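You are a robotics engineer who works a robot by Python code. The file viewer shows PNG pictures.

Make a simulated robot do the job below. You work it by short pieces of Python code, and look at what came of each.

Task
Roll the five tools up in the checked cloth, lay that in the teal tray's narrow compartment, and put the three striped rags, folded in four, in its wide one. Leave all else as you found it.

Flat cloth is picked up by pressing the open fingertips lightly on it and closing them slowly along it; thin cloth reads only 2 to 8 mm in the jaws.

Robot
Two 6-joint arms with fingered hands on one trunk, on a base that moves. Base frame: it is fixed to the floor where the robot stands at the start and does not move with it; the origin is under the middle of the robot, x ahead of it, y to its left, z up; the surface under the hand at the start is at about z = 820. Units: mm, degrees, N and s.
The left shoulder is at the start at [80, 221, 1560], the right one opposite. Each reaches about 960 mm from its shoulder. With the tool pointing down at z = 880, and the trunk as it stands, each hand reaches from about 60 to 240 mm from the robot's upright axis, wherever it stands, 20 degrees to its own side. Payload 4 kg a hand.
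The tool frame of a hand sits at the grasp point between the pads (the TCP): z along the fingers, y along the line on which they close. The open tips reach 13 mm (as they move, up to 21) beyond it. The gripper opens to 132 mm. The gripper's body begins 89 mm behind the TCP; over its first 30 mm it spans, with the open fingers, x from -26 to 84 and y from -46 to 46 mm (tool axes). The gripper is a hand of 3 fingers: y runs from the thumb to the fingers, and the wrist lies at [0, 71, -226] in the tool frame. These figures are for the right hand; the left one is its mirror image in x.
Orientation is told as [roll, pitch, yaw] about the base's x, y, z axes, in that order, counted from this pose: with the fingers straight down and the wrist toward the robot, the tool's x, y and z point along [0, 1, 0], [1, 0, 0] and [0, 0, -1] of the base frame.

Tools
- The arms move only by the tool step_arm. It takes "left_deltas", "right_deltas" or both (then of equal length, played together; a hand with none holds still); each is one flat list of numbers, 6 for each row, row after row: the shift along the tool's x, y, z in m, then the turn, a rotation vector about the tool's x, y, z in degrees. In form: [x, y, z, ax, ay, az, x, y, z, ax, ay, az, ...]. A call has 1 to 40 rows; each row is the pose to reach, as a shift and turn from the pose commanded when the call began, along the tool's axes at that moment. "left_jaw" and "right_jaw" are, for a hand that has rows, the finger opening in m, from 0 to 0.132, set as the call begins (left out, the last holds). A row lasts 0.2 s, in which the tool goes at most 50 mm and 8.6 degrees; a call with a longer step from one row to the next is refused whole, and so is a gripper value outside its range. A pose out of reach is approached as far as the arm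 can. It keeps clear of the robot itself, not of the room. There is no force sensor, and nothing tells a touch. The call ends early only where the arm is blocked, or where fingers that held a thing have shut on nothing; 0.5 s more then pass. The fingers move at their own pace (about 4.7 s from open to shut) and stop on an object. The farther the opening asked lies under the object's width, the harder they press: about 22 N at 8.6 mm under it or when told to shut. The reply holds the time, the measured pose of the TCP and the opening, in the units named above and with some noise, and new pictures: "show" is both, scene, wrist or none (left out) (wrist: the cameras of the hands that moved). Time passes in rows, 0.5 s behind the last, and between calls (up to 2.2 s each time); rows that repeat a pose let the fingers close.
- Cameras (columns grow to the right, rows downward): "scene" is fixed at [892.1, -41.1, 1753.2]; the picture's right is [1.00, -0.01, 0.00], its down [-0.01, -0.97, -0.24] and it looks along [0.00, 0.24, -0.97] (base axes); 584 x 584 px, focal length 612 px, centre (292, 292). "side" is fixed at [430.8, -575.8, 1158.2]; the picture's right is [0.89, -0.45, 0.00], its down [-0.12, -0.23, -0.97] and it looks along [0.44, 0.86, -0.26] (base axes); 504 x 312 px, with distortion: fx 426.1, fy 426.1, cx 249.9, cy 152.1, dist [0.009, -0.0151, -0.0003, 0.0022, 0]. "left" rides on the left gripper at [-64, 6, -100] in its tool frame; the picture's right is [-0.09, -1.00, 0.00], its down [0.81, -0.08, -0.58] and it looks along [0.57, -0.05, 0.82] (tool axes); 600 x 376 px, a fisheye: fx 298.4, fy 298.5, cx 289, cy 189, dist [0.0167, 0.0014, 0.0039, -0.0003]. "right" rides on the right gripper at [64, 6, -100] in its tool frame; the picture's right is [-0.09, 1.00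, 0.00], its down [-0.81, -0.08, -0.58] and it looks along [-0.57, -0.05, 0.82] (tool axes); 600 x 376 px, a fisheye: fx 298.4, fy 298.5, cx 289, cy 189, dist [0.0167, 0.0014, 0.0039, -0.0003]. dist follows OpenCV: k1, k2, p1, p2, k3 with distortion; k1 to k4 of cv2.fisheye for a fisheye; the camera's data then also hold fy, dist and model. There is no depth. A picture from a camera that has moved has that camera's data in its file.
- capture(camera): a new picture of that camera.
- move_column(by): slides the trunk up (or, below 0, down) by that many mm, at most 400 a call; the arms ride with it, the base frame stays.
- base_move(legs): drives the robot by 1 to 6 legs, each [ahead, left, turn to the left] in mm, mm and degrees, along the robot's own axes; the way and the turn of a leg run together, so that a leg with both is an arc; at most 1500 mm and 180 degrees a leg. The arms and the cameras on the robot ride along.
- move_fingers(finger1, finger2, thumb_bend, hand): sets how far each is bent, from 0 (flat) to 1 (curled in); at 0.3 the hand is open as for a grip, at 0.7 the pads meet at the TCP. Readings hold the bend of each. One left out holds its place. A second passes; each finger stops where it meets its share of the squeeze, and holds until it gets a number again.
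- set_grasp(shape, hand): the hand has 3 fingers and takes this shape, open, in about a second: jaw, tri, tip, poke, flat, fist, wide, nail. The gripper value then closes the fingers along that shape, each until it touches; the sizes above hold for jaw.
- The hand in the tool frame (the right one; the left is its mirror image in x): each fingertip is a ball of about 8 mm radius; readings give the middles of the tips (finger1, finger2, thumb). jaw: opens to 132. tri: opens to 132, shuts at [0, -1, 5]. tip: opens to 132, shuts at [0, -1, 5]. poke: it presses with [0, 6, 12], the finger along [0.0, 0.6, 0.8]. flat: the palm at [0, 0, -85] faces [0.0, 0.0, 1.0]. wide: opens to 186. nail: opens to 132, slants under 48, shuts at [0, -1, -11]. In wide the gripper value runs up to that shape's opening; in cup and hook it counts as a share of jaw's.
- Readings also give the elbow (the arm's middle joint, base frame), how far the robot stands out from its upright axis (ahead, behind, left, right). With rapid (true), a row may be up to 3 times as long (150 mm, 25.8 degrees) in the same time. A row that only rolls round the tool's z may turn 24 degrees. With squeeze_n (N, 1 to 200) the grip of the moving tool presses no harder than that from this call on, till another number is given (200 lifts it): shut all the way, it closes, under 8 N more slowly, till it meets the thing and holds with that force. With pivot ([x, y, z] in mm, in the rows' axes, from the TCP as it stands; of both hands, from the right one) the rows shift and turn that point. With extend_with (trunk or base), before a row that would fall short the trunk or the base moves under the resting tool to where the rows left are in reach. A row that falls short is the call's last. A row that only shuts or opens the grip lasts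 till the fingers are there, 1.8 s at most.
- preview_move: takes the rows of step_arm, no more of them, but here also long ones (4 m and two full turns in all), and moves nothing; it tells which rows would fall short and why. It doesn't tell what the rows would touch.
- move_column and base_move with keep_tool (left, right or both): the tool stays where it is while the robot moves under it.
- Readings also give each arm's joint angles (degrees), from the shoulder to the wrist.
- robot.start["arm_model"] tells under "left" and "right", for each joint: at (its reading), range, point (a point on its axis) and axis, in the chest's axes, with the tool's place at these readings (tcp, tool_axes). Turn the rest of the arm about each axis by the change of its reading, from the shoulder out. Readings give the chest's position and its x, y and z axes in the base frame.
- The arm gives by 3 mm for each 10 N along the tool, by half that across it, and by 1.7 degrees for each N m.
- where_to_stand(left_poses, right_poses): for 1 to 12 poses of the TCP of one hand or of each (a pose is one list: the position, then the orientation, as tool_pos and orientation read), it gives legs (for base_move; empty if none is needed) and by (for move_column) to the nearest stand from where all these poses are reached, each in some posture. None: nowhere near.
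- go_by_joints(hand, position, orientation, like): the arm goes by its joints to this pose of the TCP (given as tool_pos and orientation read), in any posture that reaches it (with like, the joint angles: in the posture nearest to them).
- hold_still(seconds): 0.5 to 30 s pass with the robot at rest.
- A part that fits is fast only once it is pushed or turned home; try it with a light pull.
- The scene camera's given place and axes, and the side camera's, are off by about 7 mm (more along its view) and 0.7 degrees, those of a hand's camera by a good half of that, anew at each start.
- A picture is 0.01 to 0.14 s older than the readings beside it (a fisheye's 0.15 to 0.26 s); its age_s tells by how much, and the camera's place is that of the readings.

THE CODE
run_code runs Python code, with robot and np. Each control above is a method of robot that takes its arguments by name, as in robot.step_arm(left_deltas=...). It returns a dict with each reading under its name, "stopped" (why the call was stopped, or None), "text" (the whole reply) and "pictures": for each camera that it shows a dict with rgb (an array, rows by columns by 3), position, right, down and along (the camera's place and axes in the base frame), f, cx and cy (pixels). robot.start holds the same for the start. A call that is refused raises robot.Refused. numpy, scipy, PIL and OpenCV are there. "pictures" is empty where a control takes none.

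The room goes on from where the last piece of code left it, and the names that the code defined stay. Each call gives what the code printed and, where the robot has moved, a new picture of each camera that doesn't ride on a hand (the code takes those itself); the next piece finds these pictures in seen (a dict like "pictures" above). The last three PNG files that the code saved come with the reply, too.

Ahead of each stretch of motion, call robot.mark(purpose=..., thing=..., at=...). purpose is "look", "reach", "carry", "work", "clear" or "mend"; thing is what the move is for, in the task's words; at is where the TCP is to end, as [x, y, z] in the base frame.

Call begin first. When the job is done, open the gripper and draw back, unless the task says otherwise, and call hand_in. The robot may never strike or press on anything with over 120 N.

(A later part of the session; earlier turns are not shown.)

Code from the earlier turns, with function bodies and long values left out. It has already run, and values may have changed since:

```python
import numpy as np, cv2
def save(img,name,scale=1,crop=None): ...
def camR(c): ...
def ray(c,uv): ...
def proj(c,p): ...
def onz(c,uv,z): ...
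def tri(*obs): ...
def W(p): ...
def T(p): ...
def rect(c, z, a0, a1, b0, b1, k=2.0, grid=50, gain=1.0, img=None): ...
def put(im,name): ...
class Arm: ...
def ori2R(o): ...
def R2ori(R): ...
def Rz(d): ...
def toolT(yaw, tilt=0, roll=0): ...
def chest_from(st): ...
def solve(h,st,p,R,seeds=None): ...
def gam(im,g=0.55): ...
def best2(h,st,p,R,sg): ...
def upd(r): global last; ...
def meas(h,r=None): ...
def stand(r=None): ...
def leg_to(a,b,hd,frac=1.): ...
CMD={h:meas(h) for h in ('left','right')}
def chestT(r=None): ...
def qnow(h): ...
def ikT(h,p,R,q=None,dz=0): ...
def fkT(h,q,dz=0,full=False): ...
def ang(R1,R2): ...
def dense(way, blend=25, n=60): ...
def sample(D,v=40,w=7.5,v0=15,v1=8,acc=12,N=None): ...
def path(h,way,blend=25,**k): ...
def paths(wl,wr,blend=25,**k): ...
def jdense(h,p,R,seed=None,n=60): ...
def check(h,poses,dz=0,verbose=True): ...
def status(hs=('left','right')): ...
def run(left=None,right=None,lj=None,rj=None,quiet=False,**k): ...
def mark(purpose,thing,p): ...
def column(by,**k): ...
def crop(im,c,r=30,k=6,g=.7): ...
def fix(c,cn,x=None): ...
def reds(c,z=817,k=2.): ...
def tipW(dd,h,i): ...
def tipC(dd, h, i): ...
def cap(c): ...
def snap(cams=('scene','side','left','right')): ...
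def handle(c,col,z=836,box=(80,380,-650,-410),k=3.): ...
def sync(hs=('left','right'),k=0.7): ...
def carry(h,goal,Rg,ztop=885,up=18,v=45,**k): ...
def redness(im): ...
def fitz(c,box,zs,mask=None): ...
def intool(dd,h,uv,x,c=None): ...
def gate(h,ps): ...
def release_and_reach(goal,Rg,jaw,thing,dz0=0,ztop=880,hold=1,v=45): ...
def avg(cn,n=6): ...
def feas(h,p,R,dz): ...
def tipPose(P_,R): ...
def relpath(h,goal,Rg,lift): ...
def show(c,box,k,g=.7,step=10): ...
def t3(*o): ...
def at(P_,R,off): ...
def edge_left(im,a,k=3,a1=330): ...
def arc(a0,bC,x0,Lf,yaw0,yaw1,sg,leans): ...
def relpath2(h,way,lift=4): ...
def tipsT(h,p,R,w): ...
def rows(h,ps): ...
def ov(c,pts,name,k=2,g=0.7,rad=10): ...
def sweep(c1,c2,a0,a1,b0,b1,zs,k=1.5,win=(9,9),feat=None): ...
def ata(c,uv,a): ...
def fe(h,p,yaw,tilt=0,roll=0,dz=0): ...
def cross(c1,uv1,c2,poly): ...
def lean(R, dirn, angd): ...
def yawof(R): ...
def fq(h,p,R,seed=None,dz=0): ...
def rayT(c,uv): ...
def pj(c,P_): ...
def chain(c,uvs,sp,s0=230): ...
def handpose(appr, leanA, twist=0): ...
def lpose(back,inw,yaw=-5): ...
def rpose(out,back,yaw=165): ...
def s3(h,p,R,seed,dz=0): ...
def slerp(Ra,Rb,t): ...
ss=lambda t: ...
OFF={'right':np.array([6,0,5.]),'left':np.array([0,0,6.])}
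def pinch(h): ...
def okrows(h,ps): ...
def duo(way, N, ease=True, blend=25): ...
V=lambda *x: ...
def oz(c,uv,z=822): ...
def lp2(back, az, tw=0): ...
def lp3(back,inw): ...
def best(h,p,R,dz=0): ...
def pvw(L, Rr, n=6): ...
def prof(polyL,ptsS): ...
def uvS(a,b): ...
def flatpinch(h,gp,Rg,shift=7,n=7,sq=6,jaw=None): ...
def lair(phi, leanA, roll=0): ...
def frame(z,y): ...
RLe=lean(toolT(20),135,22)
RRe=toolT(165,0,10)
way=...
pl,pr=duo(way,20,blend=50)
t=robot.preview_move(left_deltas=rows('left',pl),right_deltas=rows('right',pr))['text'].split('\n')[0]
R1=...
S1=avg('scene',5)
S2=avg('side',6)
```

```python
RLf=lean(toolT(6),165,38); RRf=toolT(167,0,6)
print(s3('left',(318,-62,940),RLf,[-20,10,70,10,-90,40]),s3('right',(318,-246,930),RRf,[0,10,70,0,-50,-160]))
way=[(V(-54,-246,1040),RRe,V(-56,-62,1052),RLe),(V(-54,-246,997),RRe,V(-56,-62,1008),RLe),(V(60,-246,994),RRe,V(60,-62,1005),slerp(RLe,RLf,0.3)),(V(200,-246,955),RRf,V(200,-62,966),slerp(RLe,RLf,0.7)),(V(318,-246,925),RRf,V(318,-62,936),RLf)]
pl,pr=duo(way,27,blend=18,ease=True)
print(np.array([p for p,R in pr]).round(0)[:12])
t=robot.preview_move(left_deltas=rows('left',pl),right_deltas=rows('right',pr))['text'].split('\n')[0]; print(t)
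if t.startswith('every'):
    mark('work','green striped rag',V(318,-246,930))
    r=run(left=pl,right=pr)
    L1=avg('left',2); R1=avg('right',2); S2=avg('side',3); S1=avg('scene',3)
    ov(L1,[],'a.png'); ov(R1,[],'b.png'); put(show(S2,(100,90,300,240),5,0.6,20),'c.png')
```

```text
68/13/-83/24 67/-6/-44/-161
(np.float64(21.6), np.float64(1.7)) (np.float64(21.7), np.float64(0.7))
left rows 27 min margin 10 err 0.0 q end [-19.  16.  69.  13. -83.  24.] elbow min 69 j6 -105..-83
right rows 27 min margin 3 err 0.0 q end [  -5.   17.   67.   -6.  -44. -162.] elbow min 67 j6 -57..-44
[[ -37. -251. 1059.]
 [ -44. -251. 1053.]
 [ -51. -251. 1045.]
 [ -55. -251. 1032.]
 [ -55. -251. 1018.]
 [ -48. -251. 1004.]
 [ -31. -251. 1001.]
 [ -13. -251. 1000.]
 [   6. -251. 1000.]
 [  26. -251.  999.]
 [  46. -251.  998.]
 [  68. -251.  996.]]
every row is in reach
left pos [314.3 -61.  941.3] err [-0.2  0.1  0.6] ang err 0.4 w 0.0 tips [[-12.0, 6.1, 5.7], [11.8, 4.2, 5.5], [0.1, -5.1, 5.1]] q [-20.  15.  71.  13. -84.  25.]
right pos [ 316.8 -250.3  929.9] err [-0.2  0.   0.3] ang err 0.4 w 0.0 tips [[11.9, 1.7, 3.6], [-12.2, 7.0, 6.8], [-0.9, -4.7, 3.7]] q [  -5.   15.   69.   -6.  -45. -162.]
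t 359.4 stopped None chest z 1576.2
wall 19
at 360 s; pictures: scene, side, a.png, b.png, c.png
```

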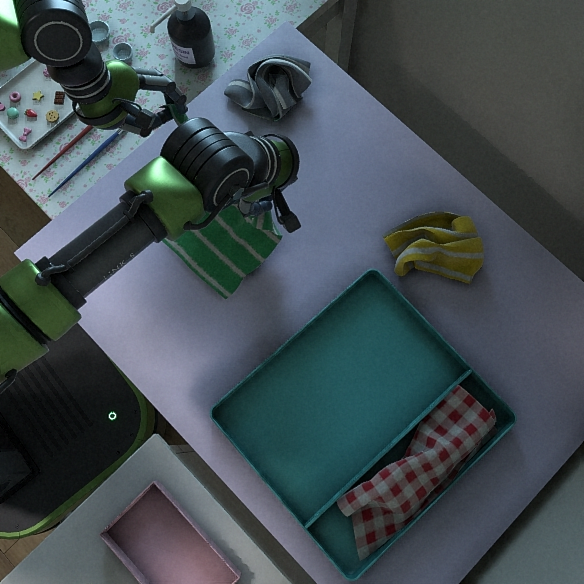

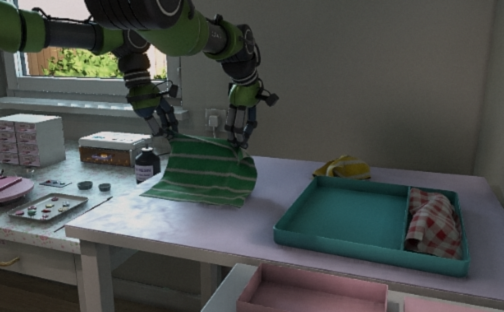

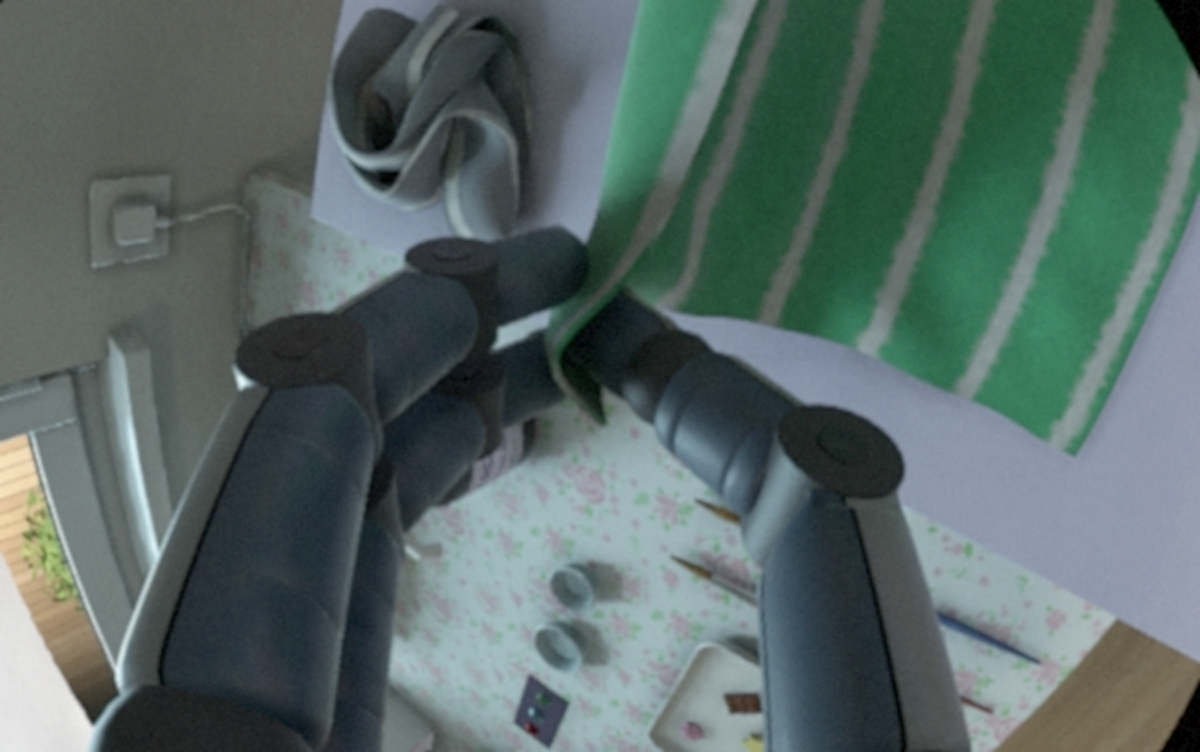

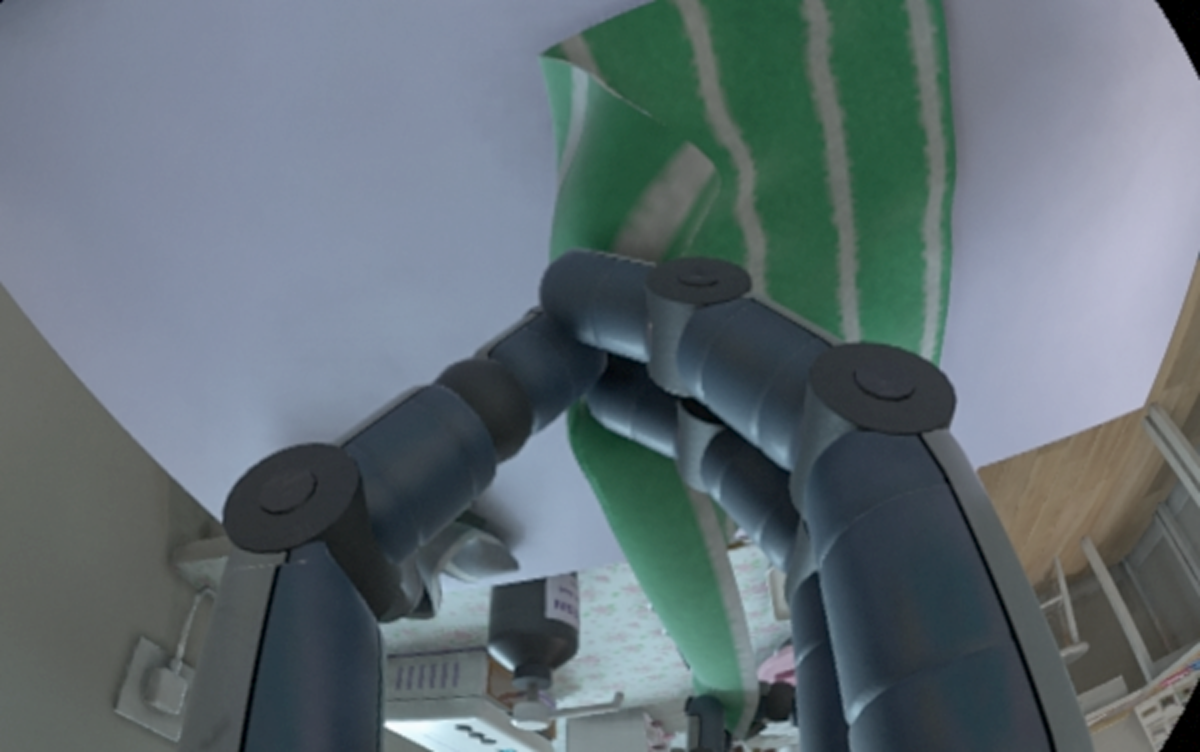

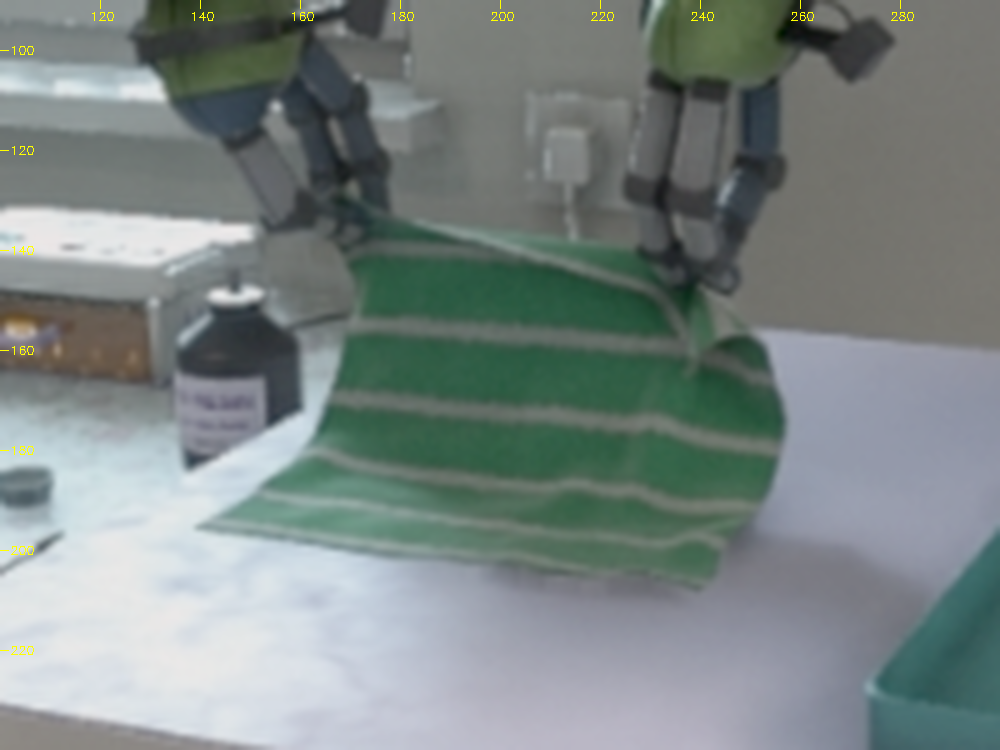

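```python
print('Lc',t3((L1,(538,229)),(S2,(139,195.3))),oz(L1,(538,229),822))
print('Rc',t3((S1,(226,298)),(S2,(240,207.5))),oz(S1,(226,298),822))
print([oz(R1,uv,822).round(0) for uv in ((471,5),(477,80),(470,175))])
print(pinch('left'),pinch('right'))
print('left edge',[oz(L1,uv,822).round(0) for uv in ((482,197),(432,175))])
```

```text
Lc (array([180. , -52.5, 823.7]), [0.8, 0.8]) [178.9 -51.3 822. ]
Rc (array([ 186.6, -294.2,  824. ]), [0.8, 0.8]) [ 186.6 -292.9  822. ]
[array([ 182., -269.,  822.]), array([ 180., -211.,  822.]), array([ 181., -115.,  822.])]
[318. -62. 936.] [ 318. -246.  925.]
left edge [array([228., -53., 822.]), array([267., -52., 822.])]
at 360 s; pictures: none, as the robot has not moved
```

```python
RLg=lean(toolT(0),178,36); RRg=lean(toolT(168,0,0),0,16)
print(s3('left',(195,-69,846),RLg,[-20,10,70,10,-90,40]),s3('right',(208,-255,850),RRg,[0,10,70,0,-50,-160]))
way=[(V(298,-249,910),RRf,V(297,-65,924),RLf),(V(255,-252,884),slerp(RRf,RRg,0.6),V(245,-67,890),slerp(RLf,RLg,0.6)),(V(211,-255,858),RRg,V(199,-69,856),RLg)]
pl,pr=duo(way,12,blend=30)
t=robot.preview_move(left_deltas=rows('left',pl),right_deltas=rows('right',pr))['text'].split('\n')[0]; print(t)
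if t.startswith('every'):
    mark('work','green striped rag',V(215,-255,840))
    r=run(left=pl,right=pr)
    L1=avg('left',2); R1=avg('right',2); S2=avg('side',3); S1=avg('scene',3)
    ov(L1,[],'a.png'); ov(R1,[],'b.png'); put(show(S2,(110,140,280,230),6.5,0.6,10),'c.png')
```

```text
65/4/-75/36 61/-11/-51/-161
(np.float64(15.5), np.float64(1.7)) (np.float64(13.1), np.float64(2.7))
left rows 12 min margin 32 err 0.0 q end [-33.   6.  69.   4. -78.  37.] elbow min 69 j6 -83..-78
right rows 12 min margin 9 err 0.0 q end [  -7.   13.   63.  -11.  -53. -163.] elbow min 63 j6 -53..-43
every row is in reach
left pos [195.7 -69.8 862. ] err [ 0.3 -0.9  1.1] ang err 0.1 w 0.0 tips [[-12.0, 6.1, 5.7], [12.3, 4.8, 6.0], [0.1, -5.1, 5.1]] q [-33.   6.  70.   3. -78.  37.]
right pos [ 210.1 -258.9  863.2] err [-1.5  0.   0.2] ang err 0.4 w 0.0 tips [[11.9, 1.7, 3.6], [-12.2, 7.0, 6.8], [-0.9, -4.7, 3.7]] q [  -7.   12.   65.  -10.  -54. -163.]
t 362.3 stopped None chest z 1576.2
wall 8
at 362 s; pictures: scene, side, a.png, b.png, c.png
```

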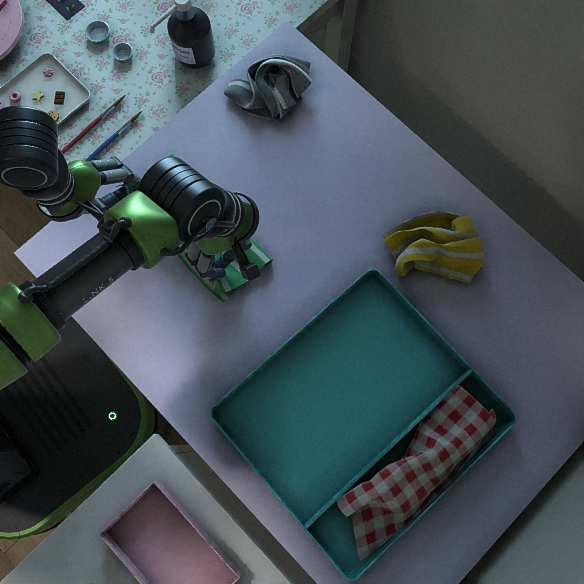

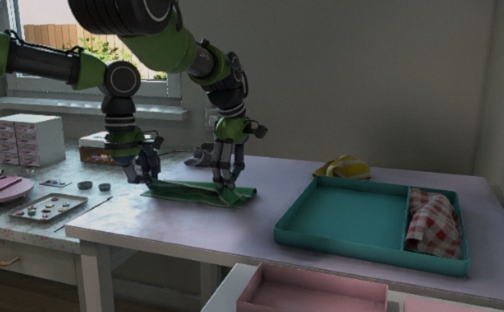

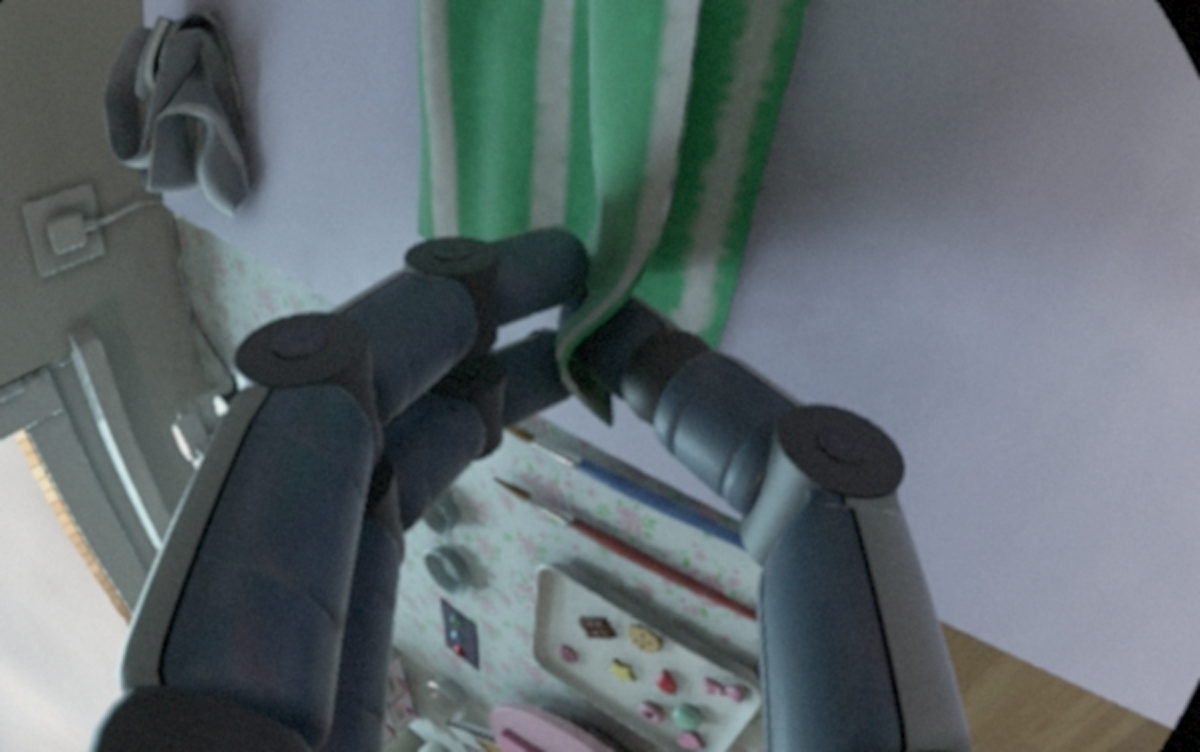

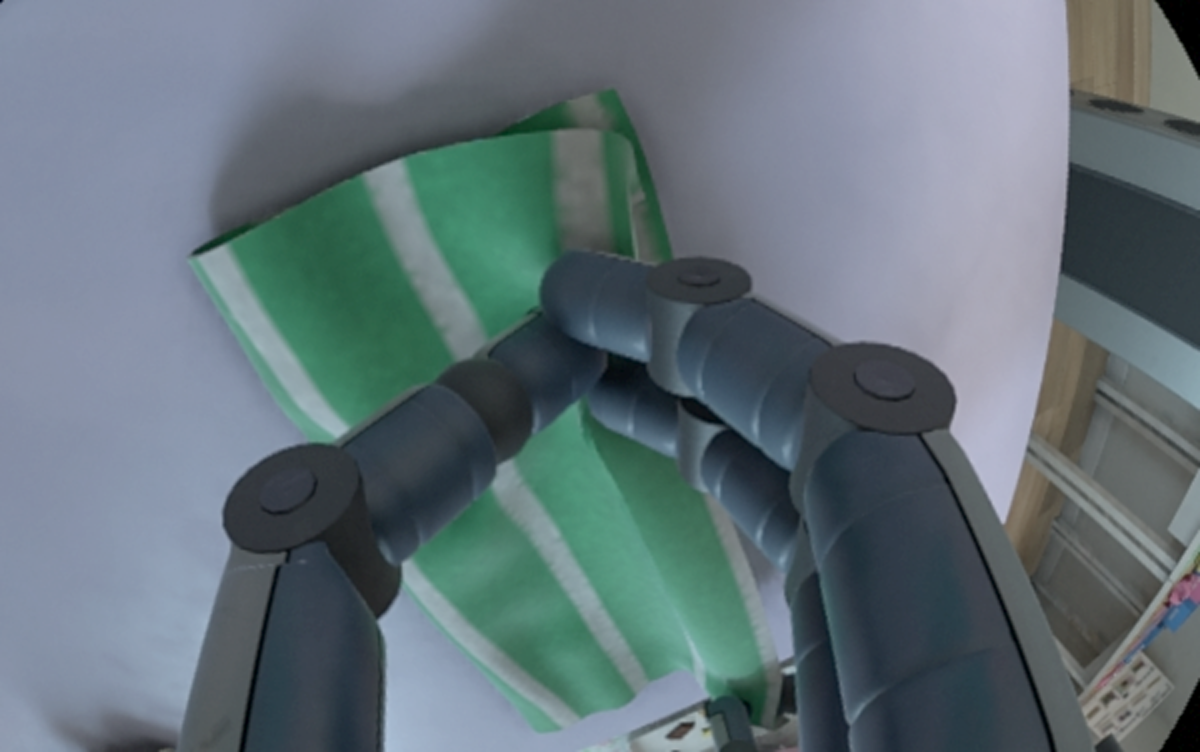

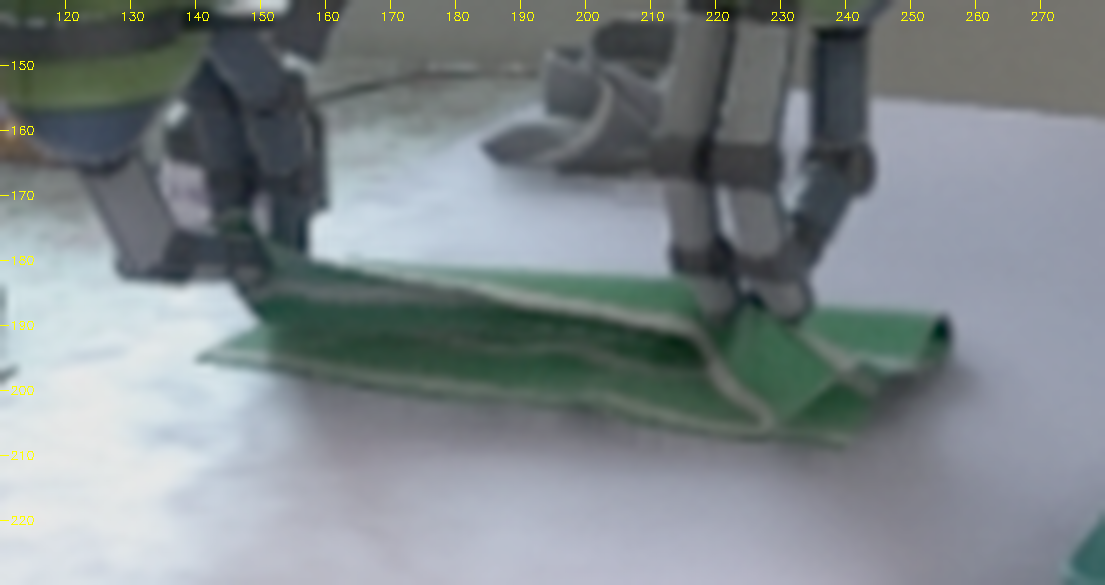

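```python
print('apex R',t3((R1,(96,129)),(S2,(256,191))),'low corner',t3((R1,(307,44.5)),(S2,(240.5,208))))
print('tab',[t3((R1,uv),(S2,(228.5,206))) for uv in ((315,70),(318,90),(322,100))])
print('apex L',oz(L1,(210,116),828),oz(R1,(270,364),828),'lower L',oz(S2,(140,195.3),823))
print('upper right edge',t3((R1,(192,84)),(S2,(249,196.5))),t3((R1,(289,65)),(S2,(242,199))))
```

```text
apex R (array([ 276.7, -299.4,  830.6]), [0.8, 0.8]) low corner (array([ 180. , -296.6,  826. ]), [2.0, 2.0])
tab [(array([ 177.6, -277.7,  826.7]), [4.8, 4.8]), (array([ 180.2, -272.4,  826.4]), [0.6, 0.6]), (array([ 180.6, -269.8,  826.9]), [1.8, 1.8])]
apex L [280.6 -59.7 828. ] [280.5 -66.1 828. ] lower L [182.  -54.6 823. ]
upper right edge (array([ 230.8, -298.4,  833.4]), [1.0, 1.0]) (array([ 194.1, -294.1,  840.8]), [2.7, 2.7])
at 362 s; pictures: none, as the robot has not moved
```

```python
RLh=lean(toolT(0),178,31); RRh=toolT(168,0,0)
pl,pr=duo([(V(220,-255,833),RRh,V(205,-69,840),RLh)],5,blend=5)
r=run(left=pl,right=pr)
pR,RR=CMD['right']; pL,RLL=CMD['left']
mark('clear','green striped rag',pR+V(0,0,60))
pr=[(pR+V(0.4*i,0,0),RR) for i in range(1,6)]
pl=[(pL+V(-1.2*i,0,0.8*i),RLL) for i in range(1,6)]
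pr+=sample(dense([pr[-1],(pR+V(2,0,25),RR),(pR+V(-10,-20,70),toolT(150))],10),v=18,v0=5,v1=10,acc=5)
pl+=sample(dense([pl[-1],(pL+V(-28,6,16),RLL),(pL+V(-30,40,66),lean(toolT(18),160,25))],10),v=18,v0=5,v1=10,acc=5)
gate('left',pl); gate('right',pr)
r=run(left=pl,right=pr,lj=28,rj=28)
L1=avg('left',2); R1=avg('right',2); S2=avg('side',5); S1=avg('scene',3)
ov(L1,[],'a.png'); ov(R1,[],'b.png'); put(show(S2,(110,140,280,230),6.5,0.6,10),'c.png')
```

```text
(np.float64(4.4), np.float64(1.3)) (np.float64(6.7), np.float64(4.1))
left rows 5 min margin 36 err 0.0 q end [-31.  11.  61.   6. -79.  34.] elbow min 61 j6 -79..-78
right rows 5 min margin 10 err 0.0 q end [  -7.    5.   67.  -17.  -34. -155.] elbow min 64 j6 -51..-34
left pos [201.2 -69.5 846.1] err [-0.7 -0.6  1. ] ang err 0.2 w 0.0 tips [[-12.3, 6.9, 6.8], [12.3, 4.8, 6.0], [0.1, -5.1, 5.1]] q [-31.  10.  63.   6. -80.  34.]
right pos [ 217.4 -258.5  838.6] err [-1.8  0.4  0.6] ang err 0.5 w 0.0 tips [[11.9, 1.7, 3.6], [-12.2, 7.0, 6.8], [0.5, -3.7, 3.4]] q [  -7.    4.   68.  -16.  -35. -156.]
t 363.9 stopped None chest z 1576.3
wall 7
left rows 12 min margin 23 err 0.0 q end [-19.  -0.  86.  24. -92.  36.] elbow min 62 j6 -92..-79
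right rows 12 min margin 16 err 0.0 q end [  -7.    1.   83.  -26.  -52. -138.] elbow min 66 j6 -52..-34
left pos [171.4 -28.9 912.1] err [-0.5 -0.   1. ] ang err 0.3 w 30.2 tips [[-12.4, 22.1, 5.4], [11.5, 22.7, 5.3], [0.3, -22.6, 3.3]] q [-20.  -1.  87.  24. -92.  37.]
right pos [ 208.8 -279.3  908.9] err [-0.4 -0.4  0.9] ang err 0.2 w 27.9 tips [[12.4, 21.1, 5.3], [-12.2, 21.6, 5.4], [-0.1, -23.3, 3.5]] q [  -7.    1.   85.  -25.  -53. -138.]
t 366.9 stopped None chest z 1576.2
wall 8
at 367 s; pictures: scene, side, a.png, b.png, c.png
```

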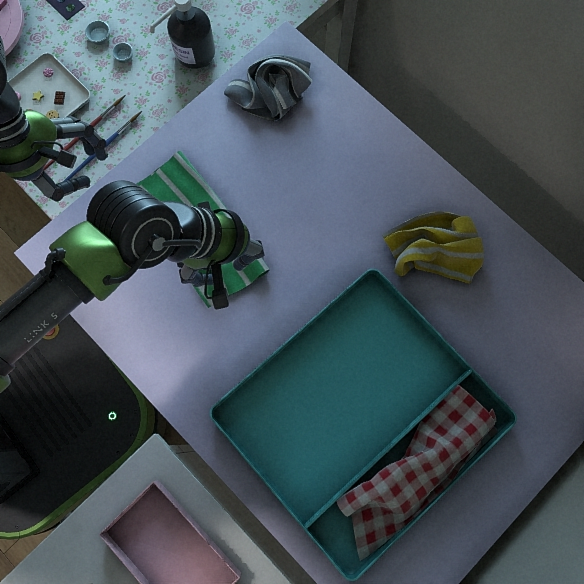

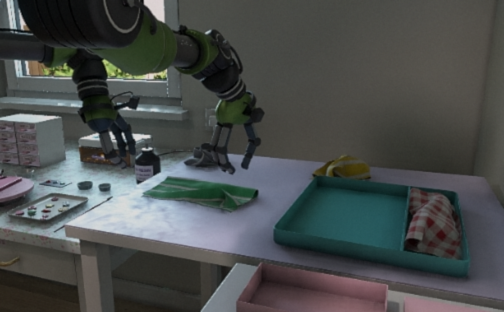

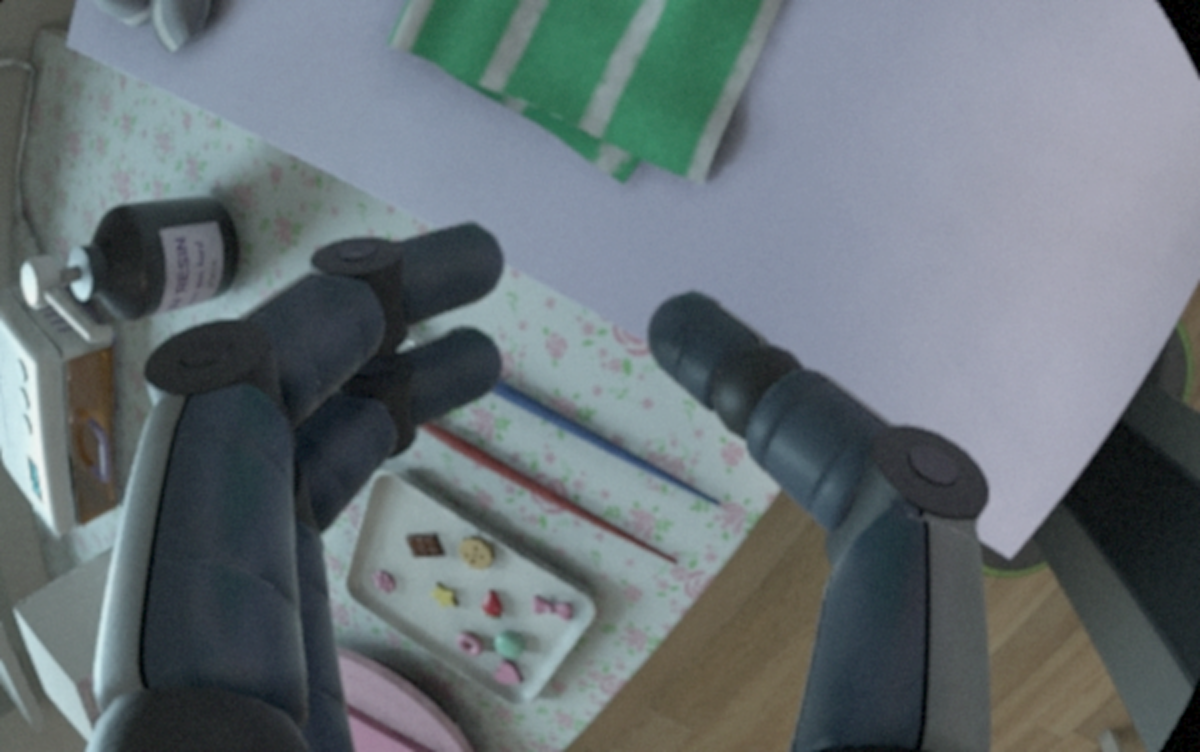

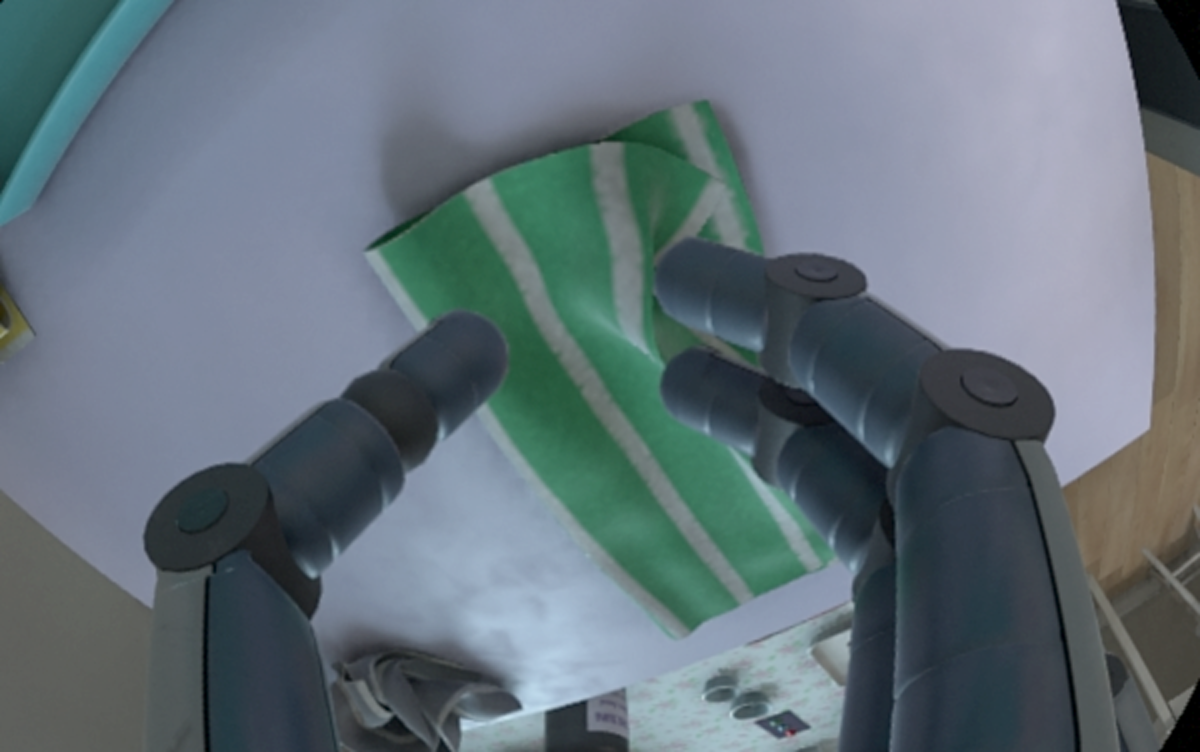

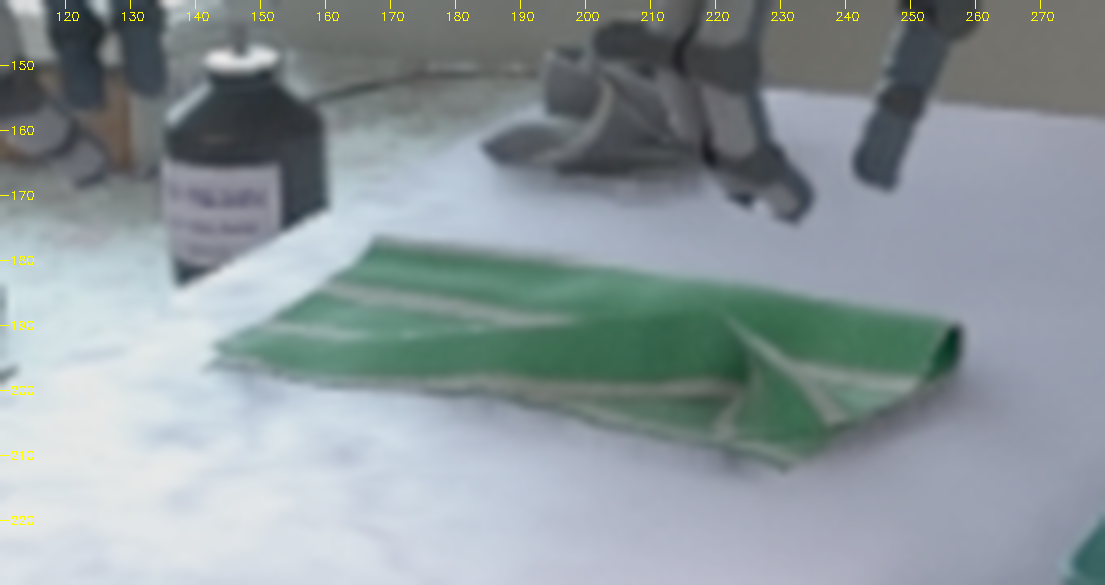

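```python
put(rect(L1,824,140,320,-130,-20,5,20,1.2),'a.png')
put(rect(R1,824,130,320,-330,-30,3.6,20,1.2),'b.png')
put(rect(S1,824,130,320,-330,-30,3.6,20,1.2),'c.png')
```

```text
at 367 s; pictures: a.png, b.png, c.png
```

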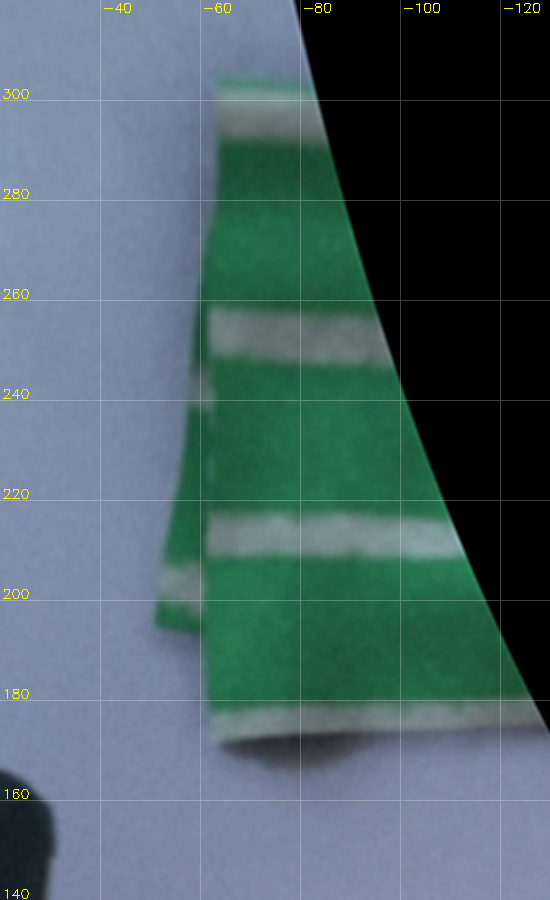

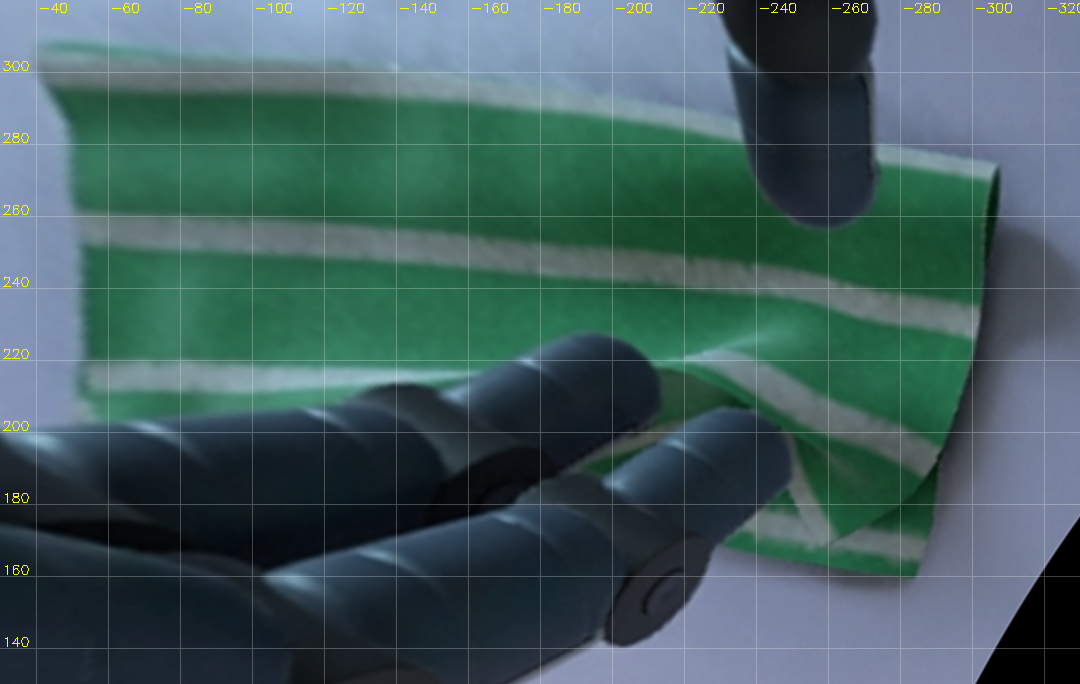

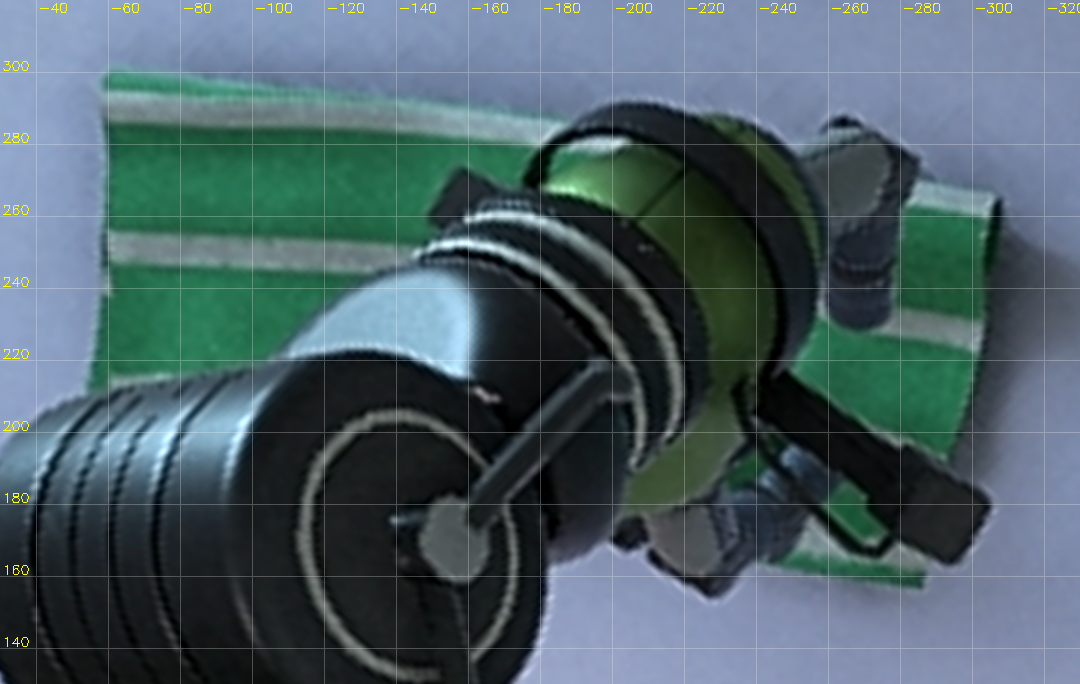

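```python
mark('reach','green striped rag',V(218,-177,835))
column(-170,keep_tool='both'); sync(k=0.7); status()
Rg=toolT(84.5,2); gp=V(218,-177,834.8)
pr=path('right',[(V(214,-215,900),toolT(105,1)),(gp+V(0,0,40),Rg)],blend=30,v=22,w=7.5,v0=10,v1=6); gate('right',pr)
pl=path('left',[(V(235,40,945),lean(toolT(55),170,25))],v=18,w=6,v0=8,v1=6); gate('left',pl)
n=max(len(pl),len(pr)); pl2=pl+[pl[-1]]*(n-len(pl)+1); pr2=pr+[pr[-1]]*(n-len(pr))+[(gp,Rg)]
t=robot.preview_move(left_deltas=rows('left',pl2),right_deltas=rows('right',pr2))['text'].split('\n')[0]; print(n,t)
if t.startswith('every'):
    r=run(left=pl,right=pr,rj=45)
    R1=avg('right',3); ov(R1,[p-V(0,0,5) for p in tipsT('right',gp,Rg,45)],'a.png')
    put(rect(R1,824,130,320,-330,-30,3.6,20,1.2),'b.png')
```

```text
left pos [171.5 -28.7 912.9] err [-0.1  0.1  0.5] ang err 0.1 w 30.2 tips [[-12.4, 22.1, 5.4], [11.5, 22.7, 5.3], [0.3, -22.6, 3.3]] q [ -20.   -0.  109.   26. -113.   47.]
right pos [ 208.4 -279.1  909.2] err [-0.2 -0.   0.4] ang err 0.1 w 27.9 tips [[12.4, 21.1, 5.3], [-12.2, 21.6, 5.4], [-0.1, -23.3, 3.5]] q [  -7.    1.  107.  -21.  -74. -148.]
t 369.4 stopped None chest z 1442.6
right rows 10 min margin 3 err 0.0 q end [ -24.   17.   80.  -41. -112.  -76.] elbow min 80 j6 -112..-75
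left rows 7 min margin 3 err 0.0 q end [  -5.    2.  110.   37. -103.   68.] elbow min 109 j6 -112..-103
10 every row is in reach
left pos [234.8  40.5 944. ] err [-0.2  0.5 -1. ] ang err 0.4 w 30.2 tips [[-12.4, 22.1, 5.4], [11.5, 22.7, 5.3], [0.3, -22.6, 3.3]] q [  -5.    1.  111.   37. -104.   69.]
right pos [ 217.7 -176.9  874.4] err [-0.3  0.1 -0.4] ang err 0.2 w 45.1 tips [[11.3, 30.2, 4.9], [-11.9, 30.9, 4.8], [-0.1, -31.8, 4.4]] q [ -24.   16.   81.  -41. -112.  -76.]
t 371.9 stopped None chest z 1442.7
wall 2
at 372 s; pictures: scene, side, a.png, b.png
```

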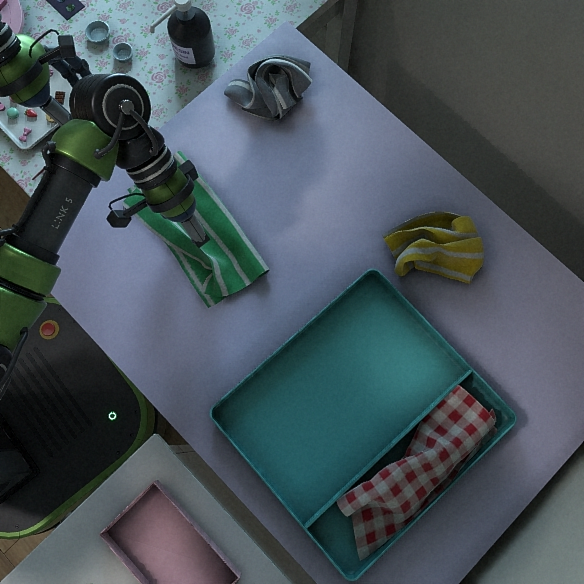

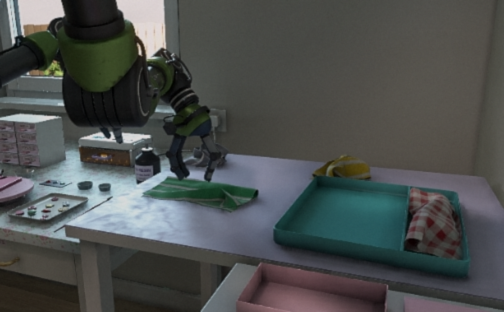

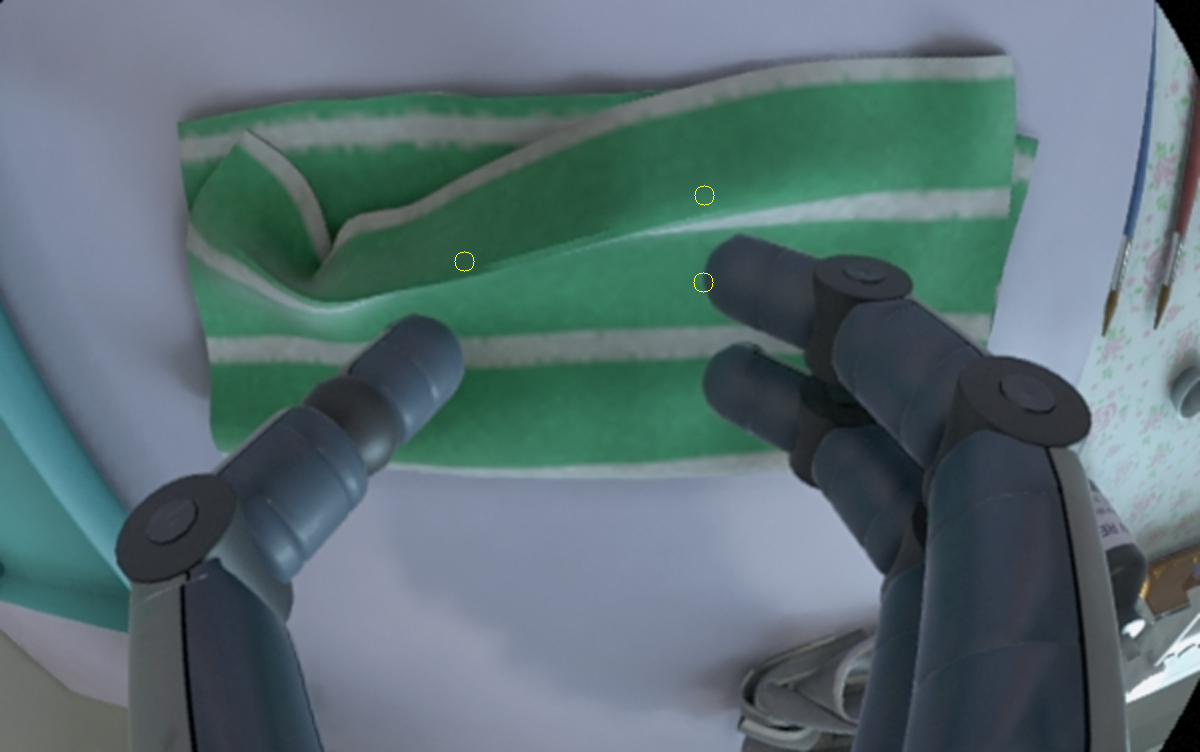

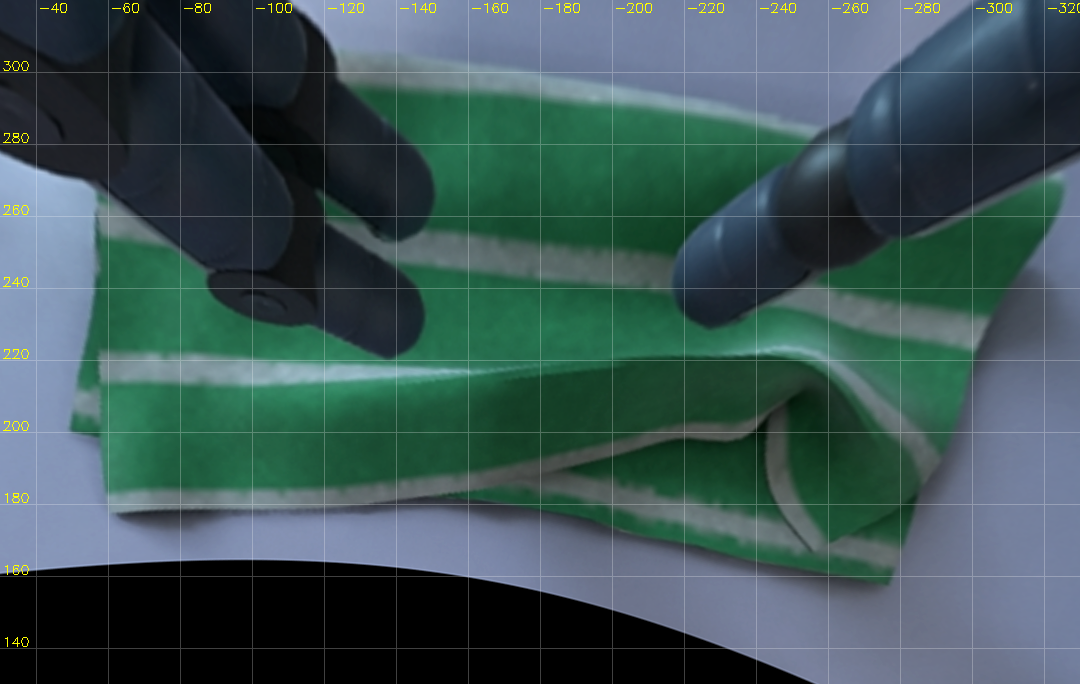

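```python
gp=V(225,-176,834.8)
r=flatpinch('right',gp,Rg,shift=12,n=11)
R1=avg('right',3); S1=avg('scene',3); S2=avg('side',4)
ov(R1,[],'a.png'); put(rect(S1,824,130,320,-330,-30,3.6,20,1.2),'b.png'); put(show(S2,(130,140,280,230),7,0.6,10),'c.png')
```

```text
right rows 5 min margin 4 err 0.0 q end [ -24.   18.   71.  -39. -106.  -71.] elbow min 71 j6 -111..-106
right pos [ 227.  -163.2  837. ] err [0.9 0.9 2.2] ang err 0.1 w 0.0 tips [[12.1, 6.1, 6.5], [-12.1, 4.2, 6.3], [0.1, -14.6, 6.0]] q [ -25.   18.   72.  -39. -107.  -70.]
t 376.0 stopped None chest z 1442.7
wall 11
at 376 s; pictures: scene, side, a.png, b.png, c.png
```

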